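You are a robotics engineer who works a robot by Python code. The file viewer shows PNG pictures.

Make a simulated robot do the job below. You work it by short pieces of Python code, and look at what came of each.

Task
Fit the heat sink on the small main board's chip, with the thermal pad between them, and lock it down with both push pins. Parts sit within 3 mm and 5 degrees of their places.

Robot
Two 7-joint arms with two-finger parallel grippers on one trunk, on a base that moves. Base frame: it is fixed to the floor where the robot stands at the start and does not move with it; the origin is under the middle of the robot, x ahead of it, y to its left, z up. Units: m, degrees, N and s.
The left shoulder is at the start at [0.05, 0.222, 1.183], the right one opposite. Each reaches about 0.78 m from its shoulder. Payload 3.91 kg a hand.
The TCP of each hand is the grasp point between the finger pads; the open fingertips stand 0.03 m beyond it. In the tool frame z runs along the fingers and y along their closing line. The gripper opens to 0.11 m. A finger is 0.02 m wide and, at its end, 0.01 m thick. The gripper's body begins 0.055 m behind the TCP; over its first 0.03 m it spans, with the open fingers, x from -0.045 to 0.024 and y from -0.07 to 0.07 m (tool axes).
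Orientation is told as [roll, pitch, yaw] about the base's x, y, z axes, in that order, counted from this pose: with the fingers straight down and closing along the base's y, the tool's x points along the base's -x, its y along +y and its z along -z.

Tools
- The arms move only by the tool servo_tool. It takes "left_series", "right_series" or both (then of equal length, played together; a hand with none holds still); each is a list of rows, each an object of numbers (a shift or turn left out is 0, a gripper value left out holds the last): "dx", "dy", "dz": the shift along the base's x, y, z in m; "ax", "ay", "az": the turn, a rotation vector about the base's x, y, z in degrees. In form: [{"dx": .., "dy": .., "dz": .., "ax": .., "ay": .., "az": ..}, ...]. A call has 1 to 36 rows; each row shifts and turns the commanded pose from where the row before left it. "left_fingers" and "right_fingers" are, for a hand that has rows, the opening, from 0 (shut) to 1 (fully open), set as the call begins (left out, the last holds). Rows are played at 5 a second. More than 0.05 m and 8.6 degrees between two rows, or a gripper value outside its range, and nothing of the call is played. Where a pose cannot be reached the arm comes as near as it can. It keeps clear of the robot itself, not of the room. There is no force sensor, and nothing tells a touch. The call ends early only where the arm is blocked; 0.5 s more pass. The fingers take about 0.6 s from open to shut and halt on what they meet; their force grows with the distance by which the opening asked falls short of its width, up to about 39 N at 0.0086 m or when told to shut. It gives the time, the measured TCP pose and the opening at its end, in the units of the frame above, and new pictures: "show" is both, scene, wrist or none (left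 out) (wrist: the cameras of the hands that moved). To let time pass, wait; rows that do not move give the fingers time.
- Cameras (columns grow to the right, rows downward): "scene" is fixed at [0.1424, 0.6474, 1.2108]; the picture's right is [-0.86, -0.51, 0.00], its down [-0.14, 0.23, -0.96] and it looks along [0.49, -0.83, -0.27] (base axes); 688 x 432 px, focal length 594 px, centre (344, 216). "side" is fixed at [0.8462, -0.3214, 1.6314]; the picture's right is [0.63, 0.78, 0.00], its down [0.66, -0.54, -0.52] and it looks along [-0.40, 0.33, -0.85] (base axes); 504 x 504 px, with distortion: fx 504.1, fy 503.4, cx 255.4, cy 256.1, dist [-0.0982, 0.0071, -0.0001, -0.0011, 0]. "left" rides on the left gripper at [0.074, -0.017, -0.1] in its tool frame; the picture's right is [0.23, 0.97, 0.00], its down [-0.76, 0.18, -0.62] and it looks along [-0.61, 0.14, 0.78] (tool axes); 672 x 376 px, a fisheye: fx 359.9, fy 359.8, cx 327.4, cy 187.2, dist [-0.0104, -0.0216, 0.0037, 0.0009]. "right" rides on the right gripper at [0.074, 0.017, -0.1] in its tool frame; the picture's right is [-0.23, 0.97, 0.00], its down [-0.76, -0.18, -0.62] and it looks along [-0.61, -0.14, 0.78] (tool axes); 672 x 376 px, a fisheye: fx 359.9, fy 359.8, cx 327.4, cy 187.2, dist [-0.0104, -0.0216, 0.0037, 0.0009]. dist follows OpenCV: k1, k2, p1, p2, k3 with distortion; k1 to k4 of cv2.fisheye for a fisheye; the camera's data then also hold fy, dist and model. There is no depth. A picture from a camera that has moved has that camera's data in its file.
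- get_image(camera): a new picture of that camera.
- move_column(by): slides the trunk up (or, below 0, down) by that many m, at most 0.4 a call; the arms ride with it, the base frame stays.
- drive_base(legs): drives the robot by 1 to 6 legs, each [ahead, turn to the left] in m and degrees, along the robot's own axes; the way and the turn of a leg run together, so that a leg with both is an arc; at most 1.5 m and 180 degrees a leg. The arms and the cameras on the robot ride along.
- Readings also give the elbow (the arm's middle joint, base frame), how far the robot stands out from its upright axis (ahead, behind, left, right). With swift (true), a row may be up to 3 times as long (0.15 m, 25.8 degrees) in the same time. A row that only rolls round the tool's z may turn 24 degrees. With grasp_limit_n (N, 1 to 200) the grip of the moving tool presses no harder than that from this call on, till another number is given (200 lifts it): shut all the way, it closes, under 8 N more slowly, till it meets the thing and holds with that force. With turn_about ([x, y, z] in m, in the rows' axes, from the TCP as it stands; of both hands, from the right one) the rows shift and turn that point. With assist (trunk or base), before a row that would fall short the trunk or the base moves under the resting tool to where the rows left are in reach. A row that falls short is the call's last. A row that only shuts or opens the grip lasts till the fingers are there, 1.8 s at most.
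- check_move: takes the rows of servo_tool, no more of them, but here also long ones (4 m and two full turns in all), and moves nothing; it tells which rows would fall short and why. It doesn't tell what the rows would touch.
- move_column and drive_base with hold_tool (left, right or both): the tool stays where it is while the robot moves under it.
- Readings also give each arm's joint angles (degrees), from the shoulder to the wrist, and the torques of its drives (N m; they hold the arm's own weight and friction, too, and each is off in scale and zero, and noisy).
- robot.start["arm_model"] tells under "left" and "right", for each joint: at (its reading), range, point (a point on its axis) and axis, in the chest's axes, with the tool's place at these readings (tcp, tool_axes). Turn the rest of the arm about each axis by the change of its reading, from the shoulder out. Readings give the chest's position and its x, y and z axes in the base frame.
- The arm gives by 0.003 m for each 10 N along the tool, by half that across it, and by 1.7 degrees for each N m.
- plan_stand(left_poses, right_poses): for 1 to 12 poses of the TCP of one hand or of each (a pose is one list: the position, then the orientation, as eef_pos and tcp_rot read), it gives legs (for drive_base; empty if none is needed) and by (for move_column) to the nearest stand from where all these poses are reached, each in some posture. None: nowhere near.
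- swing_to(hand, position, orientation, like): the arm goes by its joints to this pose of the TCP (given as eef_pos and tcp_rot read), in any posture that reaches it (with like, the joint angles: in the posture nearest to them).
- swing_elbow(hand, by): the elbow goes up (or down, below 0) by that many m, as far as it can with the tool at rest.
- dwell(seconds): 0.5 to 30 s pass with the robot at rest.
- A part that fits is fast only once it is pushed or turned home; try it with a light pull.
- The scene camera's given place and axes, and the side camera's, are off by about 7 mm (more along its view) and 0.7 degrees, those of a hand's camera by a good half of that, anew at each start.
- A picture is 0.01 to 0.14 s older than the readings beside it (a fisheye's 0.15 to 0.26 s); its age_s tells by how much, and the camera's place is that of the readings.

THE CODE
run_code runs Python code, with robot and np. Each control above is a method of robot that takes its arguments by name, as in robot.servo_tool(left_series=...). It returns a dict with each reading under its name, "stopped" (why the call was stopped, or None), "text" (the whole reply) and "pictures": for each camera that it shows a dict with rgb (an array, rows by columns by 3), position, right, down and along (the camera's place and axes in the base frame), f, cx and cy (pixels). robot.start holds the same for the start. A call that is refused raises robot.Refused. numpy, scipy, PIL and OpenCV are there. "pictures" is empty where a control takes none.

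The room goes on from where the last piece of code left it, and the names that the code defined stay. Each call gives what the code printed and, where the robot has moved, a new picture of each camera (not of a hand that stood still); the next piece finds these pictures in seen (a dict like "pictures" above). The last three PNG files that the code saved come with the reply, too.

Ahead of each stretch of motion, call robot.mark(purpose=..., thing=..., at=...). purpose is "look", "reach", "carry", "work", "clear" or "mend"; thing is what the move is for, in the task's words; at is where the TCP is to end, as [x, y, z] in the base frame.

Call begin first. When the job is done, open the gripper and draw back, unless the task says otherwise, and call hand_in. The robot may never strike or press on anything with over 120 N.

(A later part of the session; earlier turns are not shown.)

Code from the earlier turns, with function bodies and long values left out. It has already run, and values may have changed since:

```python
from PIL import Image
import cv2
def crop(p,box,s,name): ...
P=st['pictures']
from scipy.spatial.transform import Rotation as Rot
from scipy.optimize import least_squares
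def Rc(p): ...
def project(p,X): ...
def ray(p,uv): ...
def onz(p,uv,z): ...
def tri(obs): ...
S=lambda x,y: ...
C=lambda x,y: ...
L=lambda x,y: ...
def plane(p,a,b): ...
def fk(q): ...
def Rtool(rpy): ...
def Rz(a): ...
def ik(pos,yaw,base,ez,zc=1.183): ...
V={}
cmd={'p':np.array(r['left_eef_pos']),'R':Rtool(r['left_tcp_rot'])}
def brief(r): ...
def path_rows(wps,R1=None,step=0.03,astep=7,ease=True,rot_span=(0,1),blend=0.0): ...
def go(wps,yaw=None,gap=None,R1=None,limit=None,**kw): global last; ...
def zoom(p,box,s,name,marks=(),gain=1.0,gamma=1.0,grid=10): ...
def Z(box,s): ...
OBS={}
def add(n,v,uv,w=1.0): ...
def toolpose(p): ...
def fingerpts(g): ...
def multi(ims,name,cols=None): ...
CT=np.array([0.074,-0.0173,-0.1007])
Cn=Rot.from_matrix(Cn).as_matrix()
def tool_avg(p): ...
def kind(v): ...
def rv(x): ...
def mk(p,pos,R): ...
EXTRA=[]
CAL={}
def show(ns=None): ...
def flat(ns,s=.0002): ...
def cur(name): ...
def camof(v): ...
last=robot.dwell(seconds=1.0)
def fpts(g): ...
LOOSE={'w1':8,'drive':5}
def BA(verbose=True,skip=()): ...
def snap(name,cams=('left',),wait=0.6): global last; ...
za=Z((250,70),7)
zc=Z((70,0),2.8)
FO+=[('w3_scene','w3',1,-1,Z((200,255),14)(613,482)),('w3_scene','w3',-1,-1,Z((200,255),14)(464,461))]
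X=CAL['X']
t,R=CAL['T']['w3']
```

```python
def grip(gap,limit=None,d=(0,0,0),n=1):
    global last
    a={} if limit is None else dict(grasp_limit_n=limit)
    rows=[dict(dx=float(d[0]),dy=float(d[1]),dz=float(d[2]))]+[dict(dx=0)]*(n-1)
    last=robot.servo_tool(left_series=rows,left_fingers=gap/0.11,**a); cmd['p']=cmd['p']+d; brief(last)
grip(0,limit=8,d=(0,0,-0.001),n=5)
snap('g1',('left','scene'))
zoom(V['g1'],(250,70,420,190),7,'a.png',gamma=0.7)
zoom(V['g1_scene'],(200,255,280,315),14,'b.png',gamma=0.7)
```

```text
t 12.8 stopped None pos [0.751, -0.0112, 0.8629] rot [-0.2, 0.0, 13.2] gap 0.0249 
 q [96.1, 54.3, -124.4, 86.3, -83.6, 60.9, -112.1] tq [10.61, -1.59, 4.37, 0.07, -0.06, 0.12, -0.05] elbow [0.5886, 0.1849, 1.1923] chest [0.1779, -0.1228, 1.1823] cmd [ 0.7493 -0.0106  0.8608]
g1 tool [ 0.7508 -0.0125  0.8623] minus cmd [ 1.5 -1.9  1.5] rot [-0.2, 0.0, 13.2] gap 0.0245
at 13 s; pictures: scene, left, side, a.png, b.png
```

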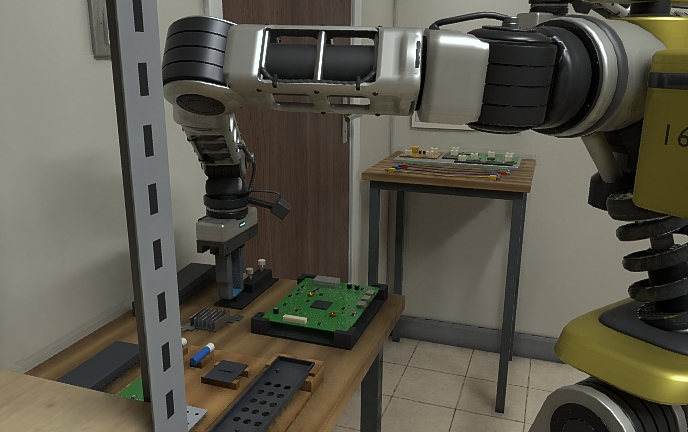

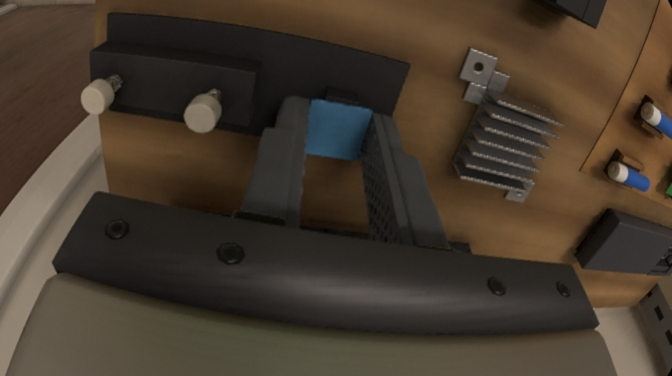

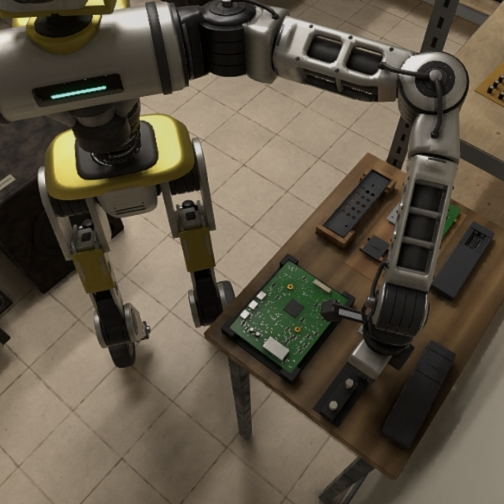

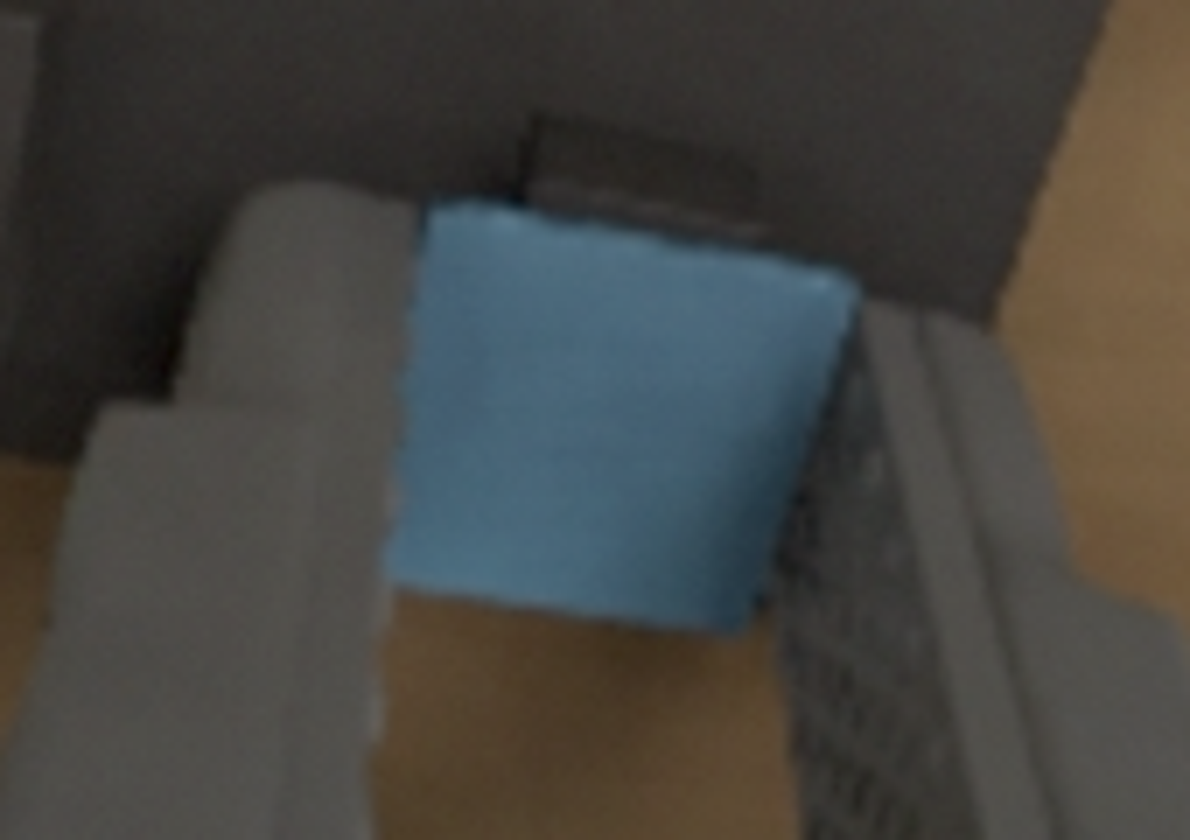

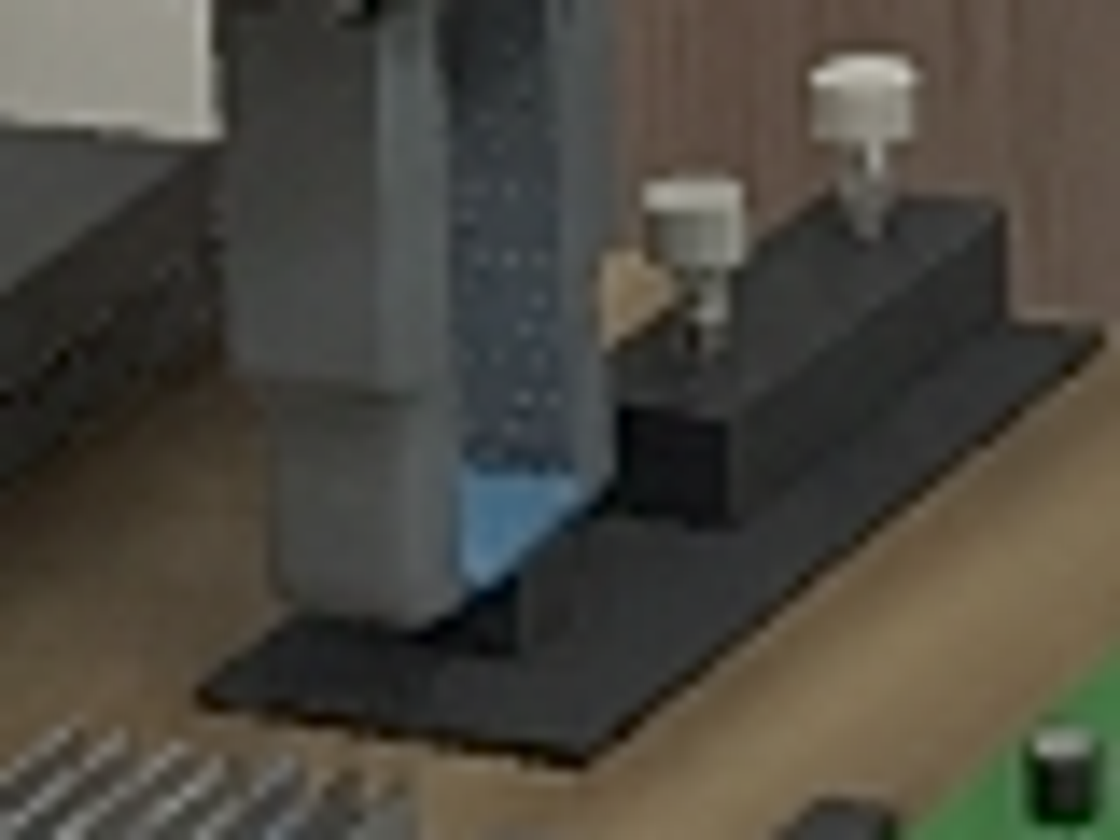

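```python
robot.mark(purpose='carry',thing='thermal pad',at=[0.595,-0.038,0.873])
go([cmd['p']+[0,0,0.07],[0.62,-0.032,0.925]],yaw=11.5,blend=0.04,step=0.035)
snap('b1',('left','scene','side'))
zoom(V['b1'],(150,0,520,200),3.8,'a.png',[project(camof('b1'),[X['chipc%d'%k] for k in (1,2,3,4,1)]),project(camof('b1'),X['holeB'])],gamma=0.8)
zoom(V['b1_scene'],(260,230,380,340),9,'b.png',gamma=0.7)
```

```text
t 15.5 stopped None pos [0.6163, -0.034, 0.9285] rot [0.2, -0.1, 11.6] gap 0.0245 
 q [105.2, 65.2, -121.6, 122.2, -94.2, 71.9, -86.8] tq [7.65, -2.42, 3.85, 0.81, -0.09, 0.02, -0.07] elbow [0.5588, 0.2345, 1.2132] chest [0.1776, -0.123, 1.1833] cmd [ 0.62  -0.032  0.925]
b1 tool [ 0.6167 -0.0334  0.9283] minus cmd [-3.3 -1.4  3.3] rot [0.2, -0.1, 11.6] gap 0.0245
at 16 s; pictures: scene, left, side, a.png, b.png
```

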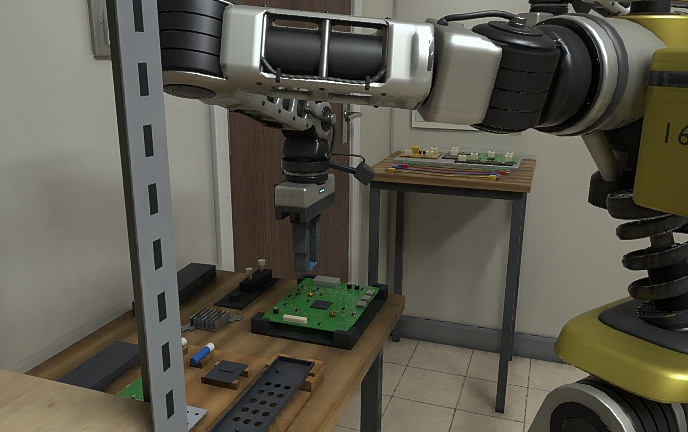

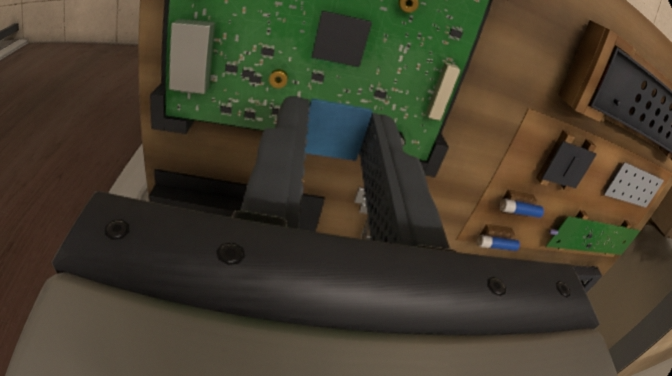

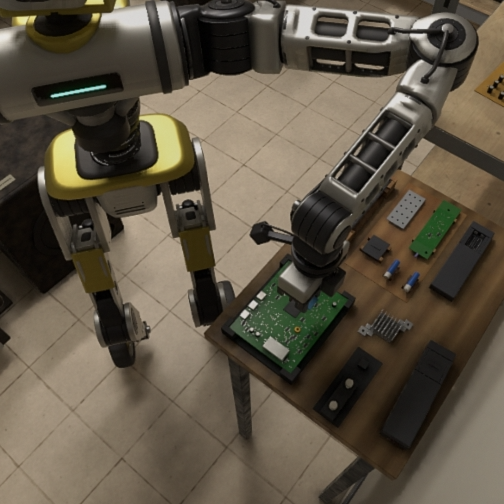

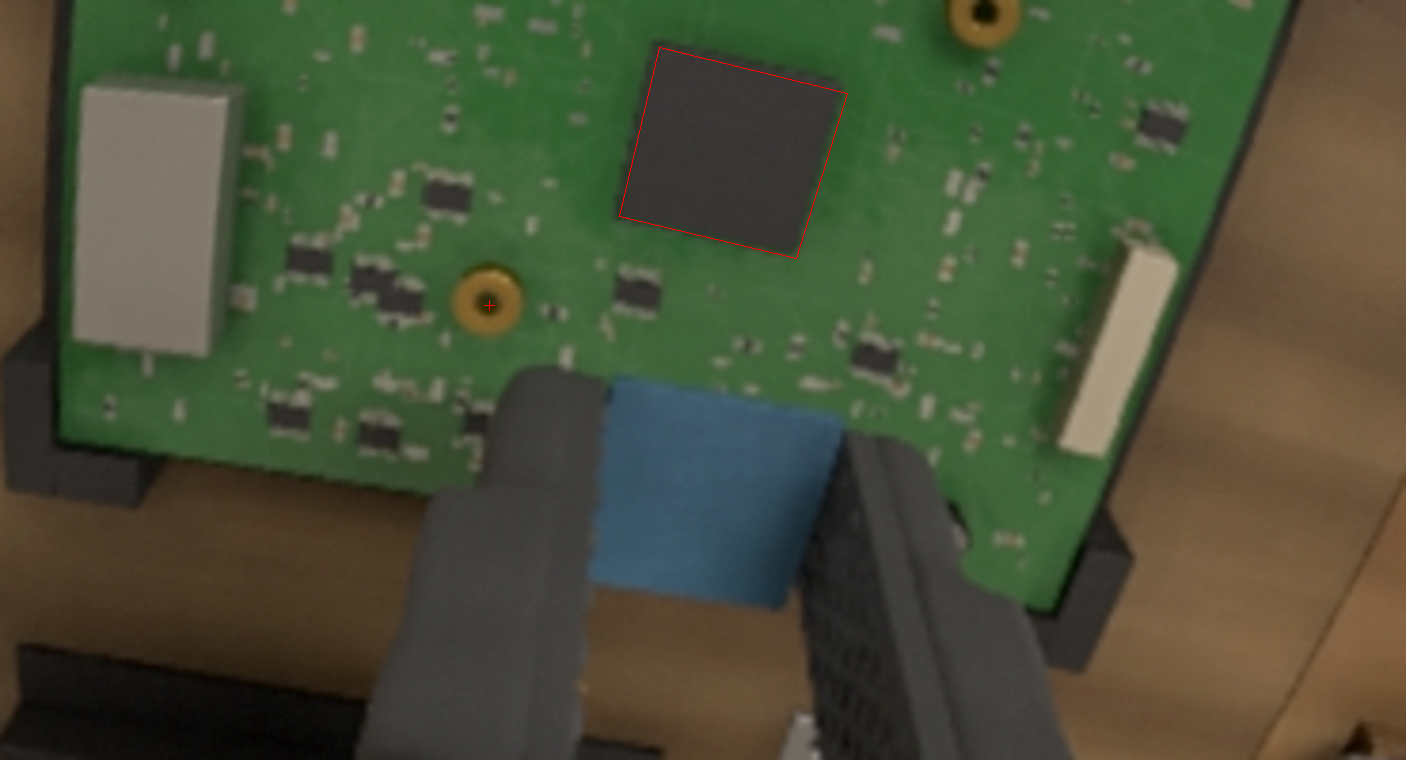

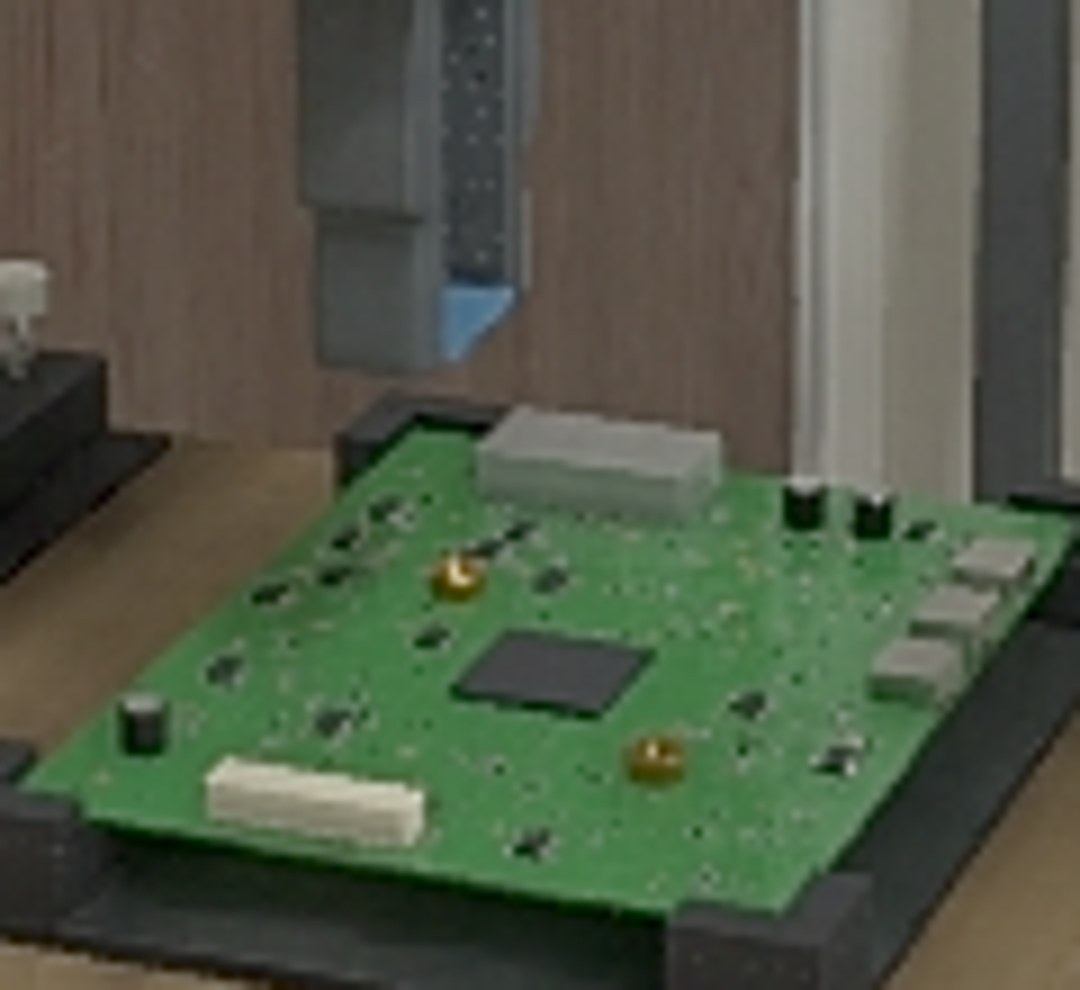

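```python
multi([zoom(V['b1'],(260,62,296,98),16,None,gamma=0.8),zoom(V['b1'],(391,0,427,36),16,None,gamma=0.8)],'a.png')
zoom(V['b1'],(295,0,385,170),7,'b.png',gamma=0.6)
```

```text
at 16 s; pictures: a.png, b.png
```

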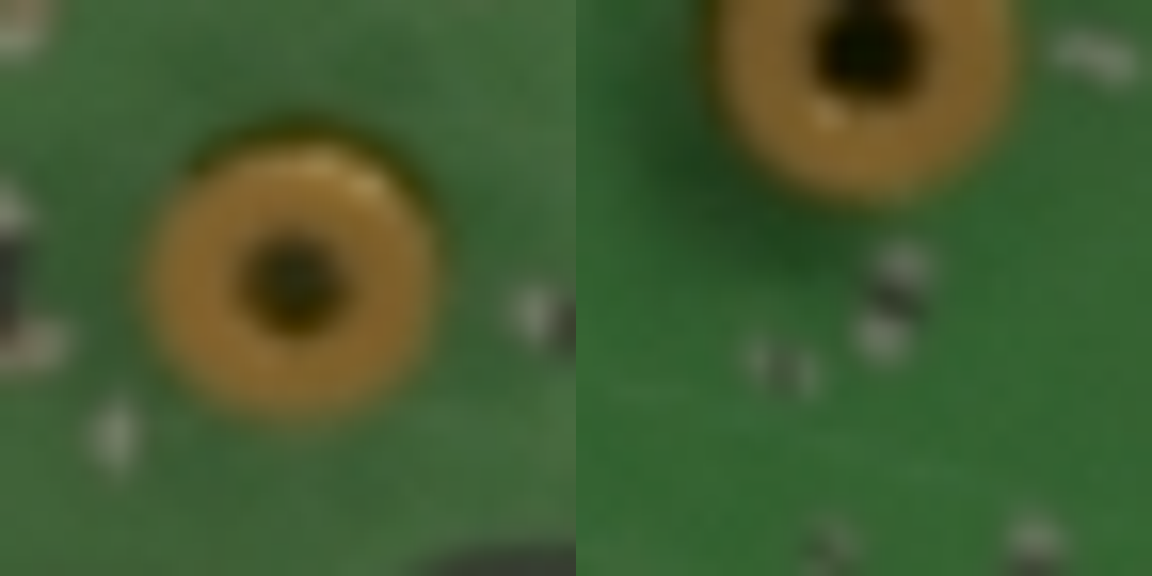

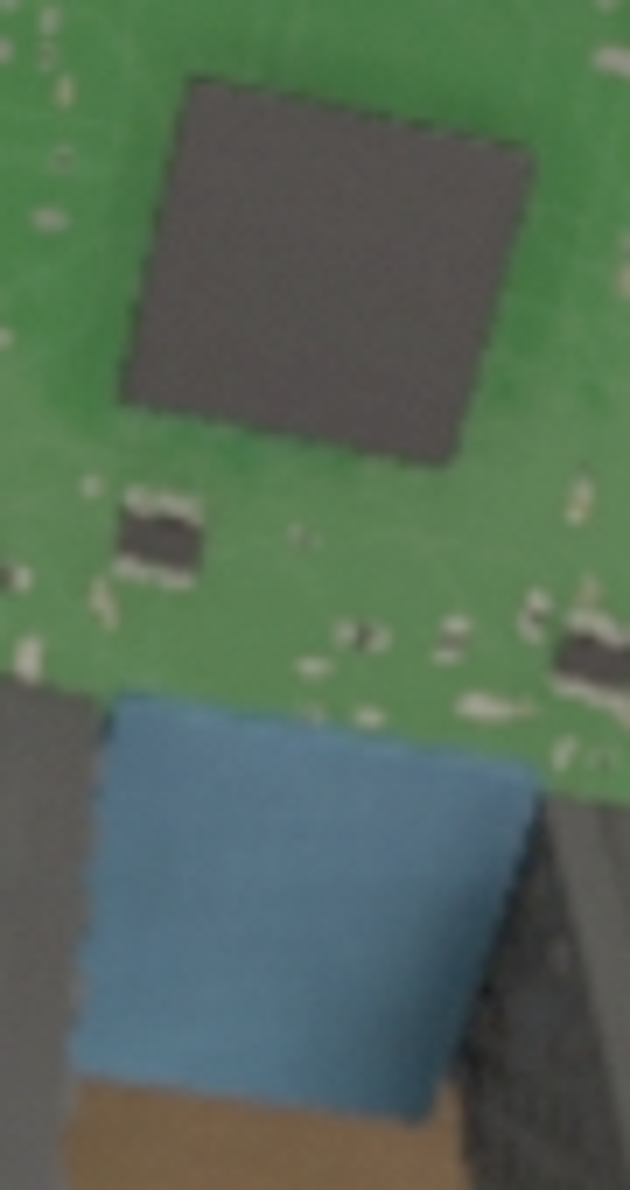

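```python
add('holeB','b1',Z((260,62),16)(294,285),1.5);add('holeA','b1',Z((391,0),16)(868-576,50),1.5)
za=Z((295,0),7)
for n,a in dict(chipc4=(188,78),chipc1=(538,152),chipc2=(453,467),chipc3=(118,404)).items(): add(n,'b1',za(*a))
zc=Z((150,0),3.8); add('bc3','b1',zc(60,441));add('bc2','b1',zc(1052,613))
BA();show(['chipc1','chipc2','chipc3','chipc4','holeA','holeB','bc1','bc2','bc3','hs1','hs2'])
X=CAL['X']
def yawof(v): return np.degrees(np.arctan2(v[1],v[0]))
print('chip',np.mean([X['chipc%d'%k] for k in (1,2,3,4)],0),'mid',(X['holeA']+X['holeB'])/2,'dist',np.linalg.norm(X['holeA']-X['holeB']),yawof(X['holeB']-X['holeA']),'hs',np.linalg.norm(X['hs1']-X['hs2']),yawof(X['hs2']-X['hs1']))
print([yawof(X[b]-X[a]) for a,b in (('chipc1','chipc2'),('chipc4','chipc3'),('chipc4','chipc1'),('chipc3','chipc2'),('bc3','bc2'),('fin_a','fin_b'),('fin_a','fin_d'))])
def toolcam(): return mk(V['w1'],CAL['ct'],CAL['cr'])
uv=np.array([za(112,690),za(545,768),za(428,1124),za(70,1072)])
def res(x):
    h=.0126; Q=np.array([[h,-h,.0007],[h,h,.0007],[-h,h,-.0007],[-h,-h,-.0007]])@rv(x[3:]).T+x[:3]
    return np.r_[(project(toolcam(),Q)-uv).ravel()/.5,(x[2]-.028)/.001,x[1]/.0005,x[3:5]/.07]
s=least_squares(res,[0,0,.028,0,0,0]);print(s.x[:3],np.degrees(s.x[3:]),s.fun)
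```

```text
side rms 0.38 worst chipc1 0.87
scene rms 0.44 worst bc2 1.6
start rms 0.23 worst chipc1 0.58
b1 rms 0.11 worst chipc1 0.31
w1 rms 0.28 worst pad_c 0.7
drive rms 0.18 worst pad_d 0.5
w2b rms 0.29 worst hs2 0.86
w3 rms 0.24 worst pad_c 0.75
finger drive 1 -1 [ 0.32 -0.79]
cam mm [[-5.4367 -1.9473 -0.5285]
 [-2.6207  0.6973 -3.032 ]
 [-1.3547  1.2185  2.8892]] deg [[-0.3042  0.0624 -0.24  ]
 [-0.1052  0.4233  0.6921]
 [ 0.4795  0.2801 -0.4105]] sd [0.3855 0.3226 0.8102] [0.1326 0.1075 0.0873] fp [-0.4277  0.6226  0.0313]
b1 dT [ 0.19  0.22 -0.13] [ 0.01 -0.   -0.02] T [ 0.6169 -0.0332  0.9282]
drive dT [-0.19  1.96 -0.86] [ 0.02  0.02 -0.01] T [ 0.7119 -0.1717  1.1121]
start dT [-0.09 -0.    0.07] [-0.    0.01 -0.01] T [0.5037 0.1857 1.1142]
w1 dT [ 0.37 -3.93  3.14] [ 0.19  0.03 -0.83] T [ 0.7279 -0.0327  0.9703]
w1t dT [-0.05 -0.01 -0.08] [ 0.  0. -0.] T [ 0.7275 -0.0288  0.967 ]
w2b dT [-0.39  0.07 -0.16] [-0.04  0.01  0.08] T [ 0.749  -0.0106  0.8809]
w3 dT [ 0.35 -0.31  0.31] [ 0.   -0.01  0.  ] T [ 0.7496 -0.0119  0.8629]
chipc1 [ 0.5793 -0.0282  0.8408] [0.4 0.4 0.9]
chipc2 [ 0.605  -0.0226  0.8408] [0.4 0.4 0.9]
chipc3 [ 0.6109 -0.0484  0.8409] [0.4 0.4 0.9]
chipc4 [ 0.585  -0.0541  0.8409] [0.4 0.4 0.9]
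holeA [ 0.5606 -0.0162  0.8431] [0.4 0.4 0.9]
holeB [ 0.6294 -0.0604  0.8431] [0.4 0.4 0.9]
bc1 [0.5174 0.0188 0.8408] [0.6 0.7 1. ]
bc2 [0.6424 0.0459 0.8409] [0.5 0.6 0.9]
bc3 [ 0.6787 -0.1191  0.8402] [0.6 0.5 1. ]
hs1 [0.6991 0.0321 0.8219] [0.4 0.4 0.9]
hs2 [0.742  0.1015 0.8219] [0.5 0.5 0.9]
chip [ 0.595  -0.0383  0.8409] mid [ 0.595  -0.0383  0.8431] dist 0.08179536102525536 -32.74562616532419 hs 0.08161209613274088 58.28513952120993
[np.float64(12.254960331305087), np.float64(12.33402705306975), np.float64(102.43308768718006), np.float64(102.77557065661767), np.float64(102.42464887483032), np.float64(103.5104896147968), np.float64(14.0074835590105)]
[-0.0025  0.0009  0.0306] [ 1.7708  1.0141 -2.0233] [ 1.1955  1.4303 -0.5158 -0.6221  4.7247  0.3115 -6.1049 -0.9806  2.577   1.7766  0.4415  0.2528]
at 16 s; pictures: none, as the robot has not moved
```

```python
def res(x):
    h=.0126; Q=np.array([[h,-h,.0007],[h,h,.0007],[-h,h,-.0007],[-h,-h,-.0007]])@rv(x[3:]).T+x[:3]
    q=project(toolcam(),Q); d=q[3]-q[2]; n=np.array([-d[1],d[0]])/np.linalg.norm(d)
    return np.r_[(q[:3]-uv[:3]).ravel()/.5,(uv[3]-q[2])@n/.5,(x[2]-.027)/.001,x[1]/.0005,x[3:5]/.1,x[5]/.01]
s=least_squares(res,[0,0,.028,0,0,0]);print(s.x[:3],np.degrees(s.x[3:]),s.fun)
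padT=s.x[:3].copy()
chip=(X['holeA']+X['holeB'])/2; chip[2]=0.8409
off=cur('b1')[0]-cmd['p']
tgt=chip-Rtool([0,0,12.3])@[padT[0],padT[1],0]+[0,0,0.03]
print(tgt)
go(tgt+[0,0,0.012]-off*[0.7,1,0.5],yaw=12.2,step=0.025)
snap('b2',('left','scene'))
print('err',cur('b2')[0]-tgt)
zoom(V['b2'],(200,0,480,170),5,'a.png',[project(camof('b2'),[X['chipc%d'%k] for k in (1,2,3,4,1)]),project(camof('b2'),X['holeA'])],gamma=0.8)
```

```text
[-0.0009 -0.0001  0.0273] [4.4537 3.0221 0.1266] [-0.1739 -0.0056  0.0735 -0.0335  0.2362  0.1485 -0.0427  0.3351 -0.295   0.7773  0.5275  0.221 ]
[ 0.5942 -0.0383  0.8709]
t 17.2 stopped None pos [0.596, -0.0371, 0.8815] rot [-0.3, -0.2, 12.1] gap 0.0245 
 q [98.0, 63.1, -123.9, 123.7, -102.7, 65.7, -80.0] tq [7.38, -1.31, 3.72, 0.84, -0.03, 0.02, -0.11] elbow [0.5641, 0.2255, 1.1913] chest [0.1775, -0.1229, 1.1833] cmd [ 0.5965 -0.037   0.8812]
b2 tool [ 0.5959 -0.0369  0.8811] minus cmd [-0.6  0.  -0.2] rot [-0.3, -0.2, 12.1] gap 0.0245
err [0.0017 0.0014 0.0102]
at 18 s; pictures: scene, left, side, a.png
```

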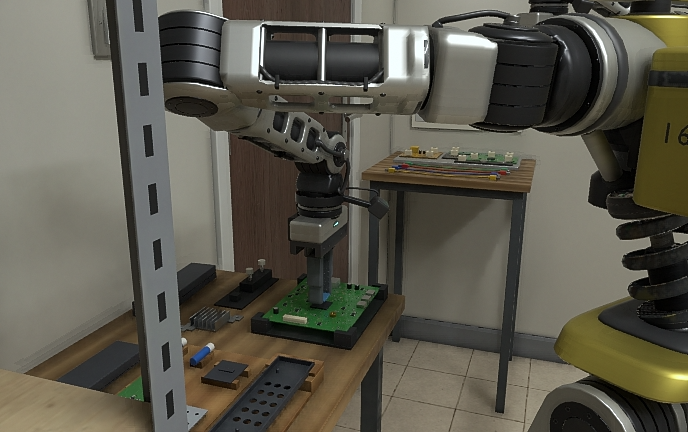

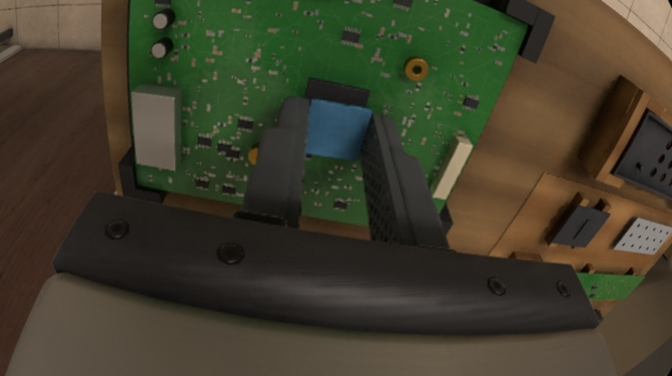

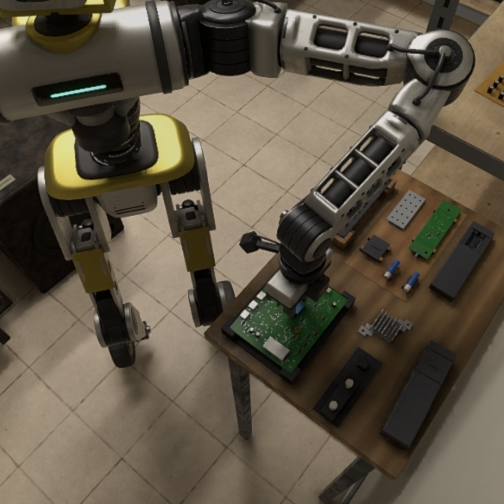

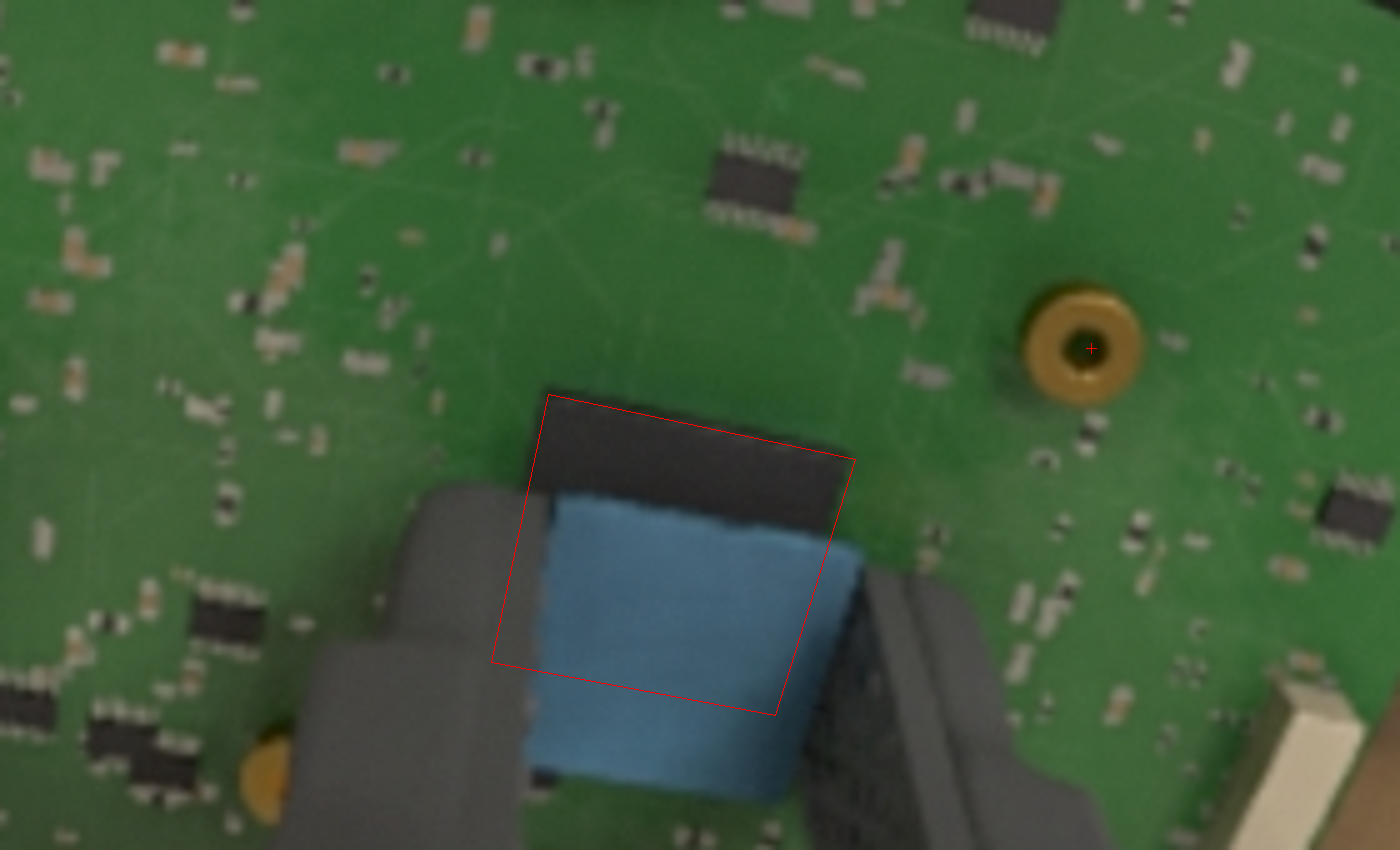

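```python
add('holeA','b2',Z((200,0),5)(1086,348),1.5)
go(cmd['p']+[-0.0018,-0.0017,-0.0098],step=0.005)
snap('b3',('left','scene'))
print('err',cur('b3')[0]-tgt)
zoom(V['b3'],(200,0,480,170),5,'a.png',[project(camof('b3'),[X['chipc%d'%k] for k in (1,2,3,4,1)]),project(camof('b3'),X['holeA'])],gamma=0.8)
zoom(V['b3_scene'],(290,270,350,325),16,'b.png',gamma=0.7)
```

```text
t 18.8 stopped None pos [0.595, -0.0405, 0.8735] rot [-0.3, -0.2, 12.2] gap 0.0245 
 q [96.5, 62.0, -124.2, 122.9, -103.9, 64.5, -79.0] tq [7.94, -1.59, 3.89, 0.99, -0.07, 0.07, 0.05] elbow [0.568, 0.2186, 1.1893] chest [0.1775, -0.1229, 1.1833] cmd [ 0.5947 -0.0387  0.8714]
b3 tool [ 0.5947 -0.0403  0.8722] minus cmd [ 0.  -1.7  0.8] rot [-0.3, -0.2, 12.1] gap 0.0245
err [ 0.0005 -0.002   0.0013]
at 19 s; pictures: scene, left, side, a.png, b.png
```

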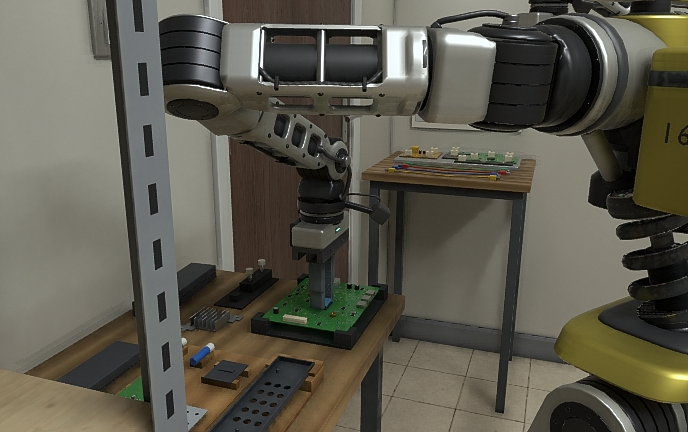

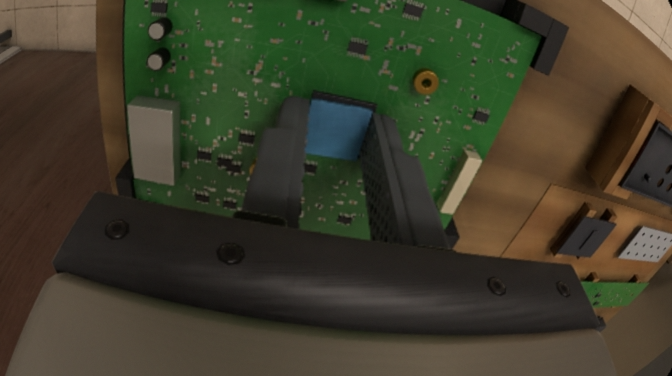

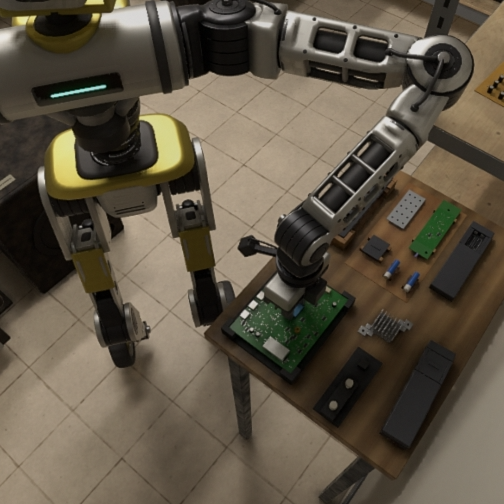

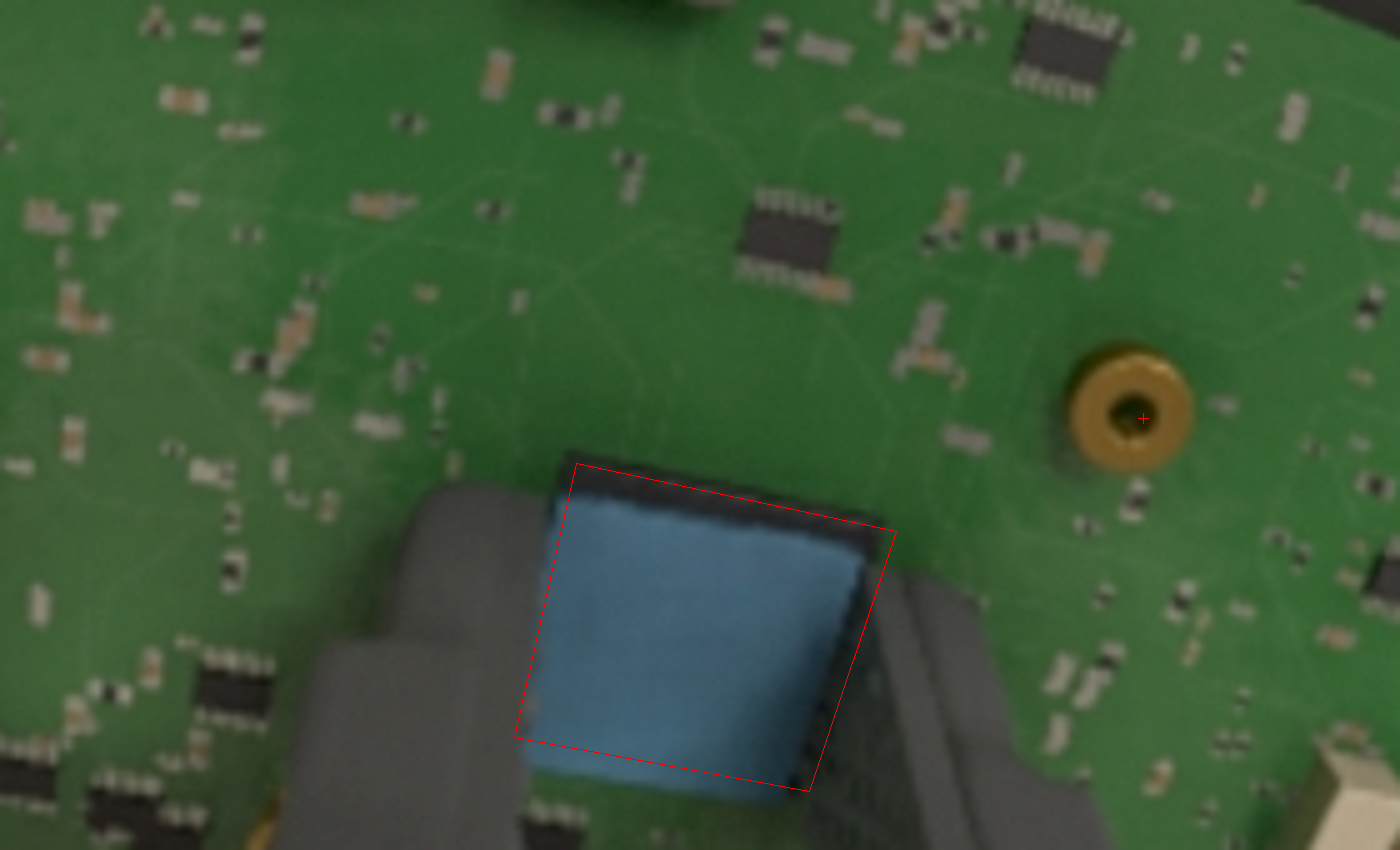

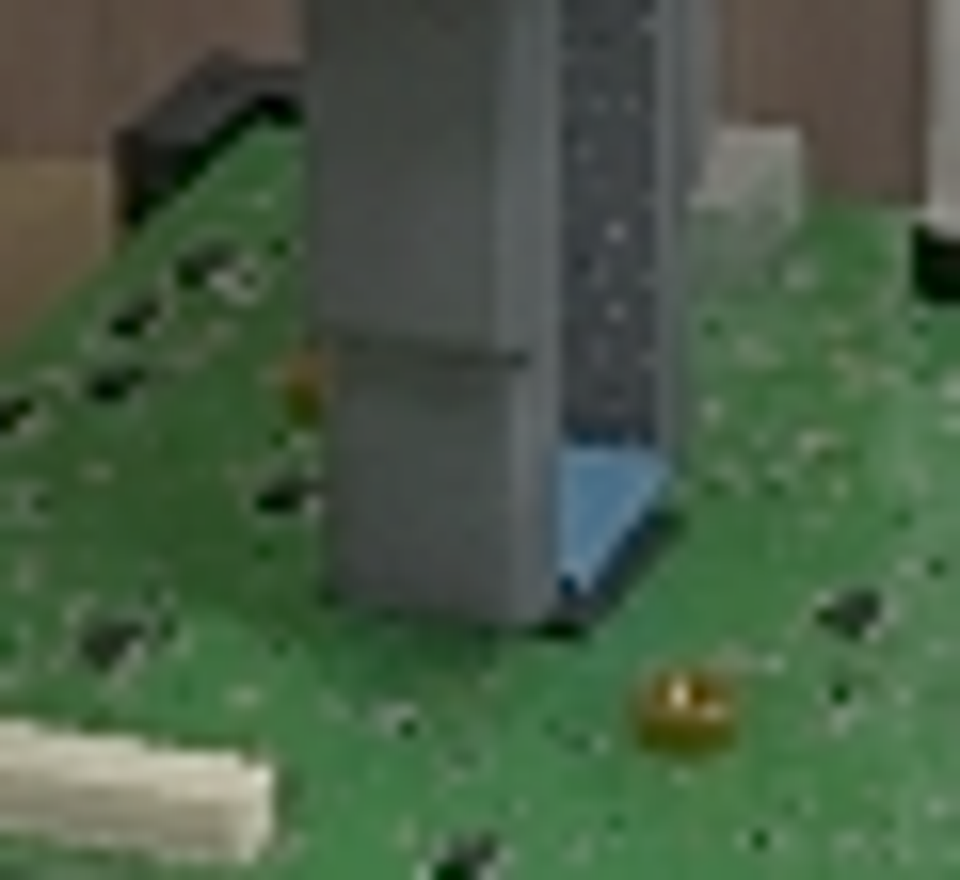

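```python
KL=np.array([[359.9,0,327.4],[0,359.8,187.2],[0,0,1.]]);DL=np.array(P['left']['dist'],float)
def crays(uv):
    n=cv2.fisheye.undistortPoints(np.array(uv,float).reshape(-1,1,2),KL,DL).reshape(-1,2); return np.c_[n,np.ones(len(n))]
def toplane(cam,cr_,z):
    d=cr_@Rc(cam); return cam['position']+d*((z-cam['position'][2])/d[:,2])[:,None]
CAL['zb']=0.8395
BY=12.3; RES=0.0002
def ortho(cam,z,c=None,half=(0.066,0.084),res=RES,yaw=BY,interp=cv2.INTER_CUBIC):
    c=chip if c is None else c
    gx,gy=np.meshgrid(np.arange(-half[0],half[0],res),np.arange(-half[1],half[1],res),indexing='ij')
    W=np.stack([gx,gy,0*gx],-1)@Rz(yaw).T+[c[0],c[1],z]
    uv=project(cam,W.reshape(-1,3)).reshape(*gx.shape,2).astype(np.float32)
    return cv2.remap(cam['rgb'],uv[...,0],uv[...,1],interp),W,uv
def green(im):
    im=im.astype(float); return ((im[...,1]>1.22*im[...,0])&(im[...,1]>1.2*im[...,2])).astype(np.float32)
def match(ca,cb,hw=22,sr=22,minc=0.85):
    A,W,ua=ortho(ca,CAL['zb']);B,_,ub=ortho(cb,CAL['zb'])
    ga=A[...,0].astype(np.float32);gb=B[...,0].astype(np.float32)
    def bad(im,u):
        g=green(cv2.GaussianBlur(im,(0,0),1)); ng=(1-g).astype(np.uint8)
        big=cv2.morphologyEx(ng,cv2.MORPH_OPEN,cv2.getStructuringElement(cv2.MORPH_ELLIPSE,(41,41)))
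        big|=((u[...,0]<2)|(u[...,0]>669)|(u[...,1]<2)|(u[...,1]>373)).astype(np.uint8)
        return cv2.dilate(big,np.ones((2*hw+13,2*hw+13),np.uint8))>0
    ba,bb=bad(A,ua),bad(B,ub)
    pts=cv2.goodFeaturesToTrack(cv2.GaussianBlur(ga,(0,0),2.5),200,0.02,22,mask=(~ba).astype(np.uint8),blockSize=15)
    oa,ob=[],[]
    for j,i in ([] if pts is None else pts.reshape(-1,2).astype(int)):
        m=hw+sr
        if i<m or j<m or i>=ga.shape[0]-m or j>=ga.shape[1]-m: continue
        r=cv2.matchTemplate(gb[i-m:i+m+1,j-m:j+m+1],ga[i-hw:i+hw+1,j-hw:j+hw+1],cv2.TM_CCOEFF_NORMED)
        a,b=np.unravel_index(r.argmax(),r.shape)
        if r[a,b]<minc or min(a,b)==0 or max(a,b)==2*sr or bb[i+a-sr,j+b-sr]: continue
        da=.5*(r[a-1,b]-r[a+1,b])/(r[a-1,b]-2*r[a,b]+r[a+1,b]);db=.5*(r[a,b-1]-r[a,b+1])/(r[a,b-1]-2*r[a,b]+r[a,b+1])
        oa.append(project(ca,W[i,j])[0]);ob.append(project(cb,W[i,j]+Rz(BY)@np.array([a+da-sr,b+db-sr,0])*RES)[0])
    return np.array(oa),np.array(ob)
PM=[]
def addpm(a,b):
    ua,ub=match(camof(a),camof(b)); print(a,b,len(ua))
    PM[:]=[m for m in PM if m[:2]!=(a,b)]
    if len(ua)>4: PM.append((a,b,crays(ua),ub))
def BA(verbose=True,skip=()):
    names=[k for k in OBS if k not in skip]
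    hv=sorted({v for k in names for v in OBS[k] if kind(v)=='left'}|{f[1] for f in FO}|{v for m in PM for v in m[:2]})
    T0={v:tool_avg(V[v]) for v in hv}; ls=np.array([LOOSE.get(v,1.) for v in hv])[:,None]
    X0=np.array([CAL['X'][k] if k in CAL['X'] else tri([(camof(v),uv) for v,(uv,w) in OBS[k].items()])[0] for k in names])
    N=24
    def unpack(x):
        c=x[:18].reshape(3,6);fp=x[18:21];d=x[N:N+6*len(hv)].reshape(-1,6);X=X0+x[N+6*len(hv):].reshape(-1,3)
        dR=Rot.from_rotvec(d[:,3:]).as_matrix()
        T={v:(T0[v][0]+d[i,:3],dR[i]@T0[v][1]) for i,v in enumerate(hv)}
        cams={}
        ct=CT+c[0,:3];cr=rv(c[0,3:])@Cn
        for v in hv: cams[v]=mk(V[v],T[v][0]+T[v][1]@ct,cr@T[v][1].T)
        for i,k in ((1,'scene'),(2,'side')): cams[k]=mk(P[k],P[k]['position']+c[i,:3],rv(c[i,3:])@Rc(P[k]))
        return c,fp,d,X,T,cams,ct,cr
    byv={}
    for i,k in enumerate(names):
        for v,(uv,w) in OBS[k].items(): byv.setdefault(v,[]).append((i,uv,w))
    byv={v:(np.array([a[0] for a in l]),np.array([a[1] for a in l]),np.array([a[2] for a in l])) for v,l in byv.items()}
    def f(x,rep=False):
        c,fp,d,X,T,cams,ct,cr=unpack(x); g=lambda v:cams[v] if kind(v)=='left' else cams[kind(v)]
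        r=[c[0,:3]/.003,c[0,3:]/.007,c[1:,:3].ravel()/.006,c[1:,3:].ravel()/.012,fp/[.0007,.0007,.0007],(d[:,:3]/ls).ravel()/.0005,(d[:,3:]/ls**.5).ravel()/.0012,x[21:24]/.003]
        for v,(i,uv,w) in byv.items():
            e=project(g(v),X[i])-uv; r.append((e*w[:,None]).ravel()/0.35)
            if rep: print(v,'rms %.2f'%np.sqrt((e**2).mean()),'worst',names[i[np.argmax(np.abs(e).max(1))]],np.abs(e).max().round(2),end='; ')
        for a,b,ra,ub in PM:
            e=project(cams[b],toplane(cams[a],ra,0.8395+x[21]))-ub; r.append(e.ravel()/0.2)
            if rep: print('\nPM',a,b,len(e),'rms %.2f med %.2f'%(np.sqrt((e**2).mean()),np.median(np.abs(e))),end='; ')
        for cv,tv,sx,sy,uv in FO:
            gp=V[tv]['read']['left_finger_gap']
            q=np.array([sx*(.01+fp[0]),sy*(gp/2+fp[1]),.03+fp[2]]); e=project(g(cv),T[tv][0]+T[tv][1]@q)[0]-uv
            r.append(e/0.5)
            if rep and np.abs(e).max()>0.8: print('\nfinger',cv,sx,sy,e.round(2))
        XD=dict(zip(names,X))
        for fn in EXTRA: r.append(np.atleast_1d(fn(XD)))
        return np.concatenate(r)
    s=least_squares(f,np.zeros(N+6*len(hv)+3*len(names)),x_scale=1e-3,loss='soft_l1',f_scale=2,max_nfev=20,ftol=1e-5)
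    c,fp,d,X,T,cams,ct,cr=unpack(s.x)
    cov=np.linalg.inv(s.jac.T@s.jac); sd=np.sqrt(np.diag(cov))
    CAL.update(ct=ct,cr=cr,cams=cams,T=T,X=dict(zip(names,X)),fp=fp,zb=0.8395+s.x[21],sd=dict(zip(names,sd[N+6*len(hv):].reshape(-1,3))))
    if verbose:
        f(s.x,True); print('\ncam mm',c[0,:3]*1e3,'deg',np.degrees(c[0,3:]),'sd',sd[:3]*1e3,np.degrees(sd[3:6]),'fp',fp*1e3,'zb',CAL['zb'],sd[21])
        for i,v in enumerate(hv): print(v,'dT',(d[i,:3]*1e3).round(2),np.degrees(d[i,3:]).round(2),'T',T[v][0])
add('holeA','b3',Z((200,0),5)(1132,415),1.5)
addpm('b1','b2');addpm('b2','b3');addpm('b1','b3');addpm('b2','start')
BA();show(['chipc1','chipc2','chipc3','chipc4','holeA','holeB'])
multi([Image.fromarray(ortho(camof(v),CAL['zb'])[0]) for v in ('b1','b3')],'a.png')
```

```text
b1 b2 38
b2 b3 98
b1 b3 32
b2 start 10
side rms 0.39 worst chipc4 0.9; scene rms 0.44 worst bc2 1.62; start rms 0.31 worst hs2 0.88; b1 rms 0.12 worst chipc3 0.31; b2 rms 0.13 worst holeA 0.17; b3 rms 0.19 worst holeA 0.19; w1 rms 0.29 worst pad_c 0.71; drive rms 0.18 worst pad_d 0.49; w2b rms 0.30 worst hs2 0.93; w3 rms 0.24 worst pad_c 0.76; 
PM b1 b2 38 rms 0.17 med 0.10; 
PM b2 b3 98 rms 0.15 med 0.10; 
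PM b1 b3 32 rms 0.16 med 0.10; 
PM b2 start 10 rms 0.13 med 0.08; 
cam mm [-5.7312 -2.3145 -0.8935] deg [-0.4406 -0.0821 -0.2972] sd [0.3388 0.27   0.7801] [0.1054 0.0923 0.0795] fp [-0.4278  0.6921  0.0388] zb 0.839268397471938 0.0008074618610320842
b1 dT [ 0.38  0.04 -0.41] [-0.04 -0.05 -0.06] T [ 0.6171 -0.0333  0.9279]
b2 dT [-0.17  0.06  0.36] [0.05 0.07 0.02] T [ 0.5957 -0.0368  0.8814]
b3 dT [-0.07  0.67  0.07] [0.01 0.03 0.02] T [ 0.5946 -0.0397  0.8723]
drive dT [ 0.47  1.2  -1.35] [-0.02  0.01  0.  ] T [ 0.7125 -0.1725  1.1116]
start dT [-0.09 -0.34  0.22] [-0.01 -0.02 -0.01] T [0.5037 0.1854 1.1144]
w1 dT [ 0.73 -4.15  3.22] [ 0.19  0.04 -0.84] T [ 0.7283 -0.0329  0.9703]
w1t dT [-0.09 -0.03 -0.14] [ 0.  0. -0.] T [ 0.7275 -0.0288  0.967 ]
w2b dT [-0.31  0.02 -0.28] [-0.04  0.01  0.07] T [ 0.7491 -0.0106  0.8808]
w3 dT [ 0.38 -0.34  0.16] [ 0.   -0.01  0.  ] T [ 0.7496 -0.0119  0.8627]
chipc1 [ 0.5793 -0.0283  0.8403] [0.4 0.3 0.9]
chipc2 [ 0.6051 -0.0227  0.8403] [0.4 0.3 0.8]
chipc3 [ 0.611  -0.0486  0.8404] [0.4 0.3 0.9]
chipc4 [ 0.585  -0.0543  0.8404] [0.4 0.3 0.9]
holeA [ 0.5607 -0.0163  0.8429] [0.3 0.3 0.9]
holeB [ 0.6295 -0.0606  0.8428] [0.4 0.3 0.9]
at 19 s; pictures: a.png
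```

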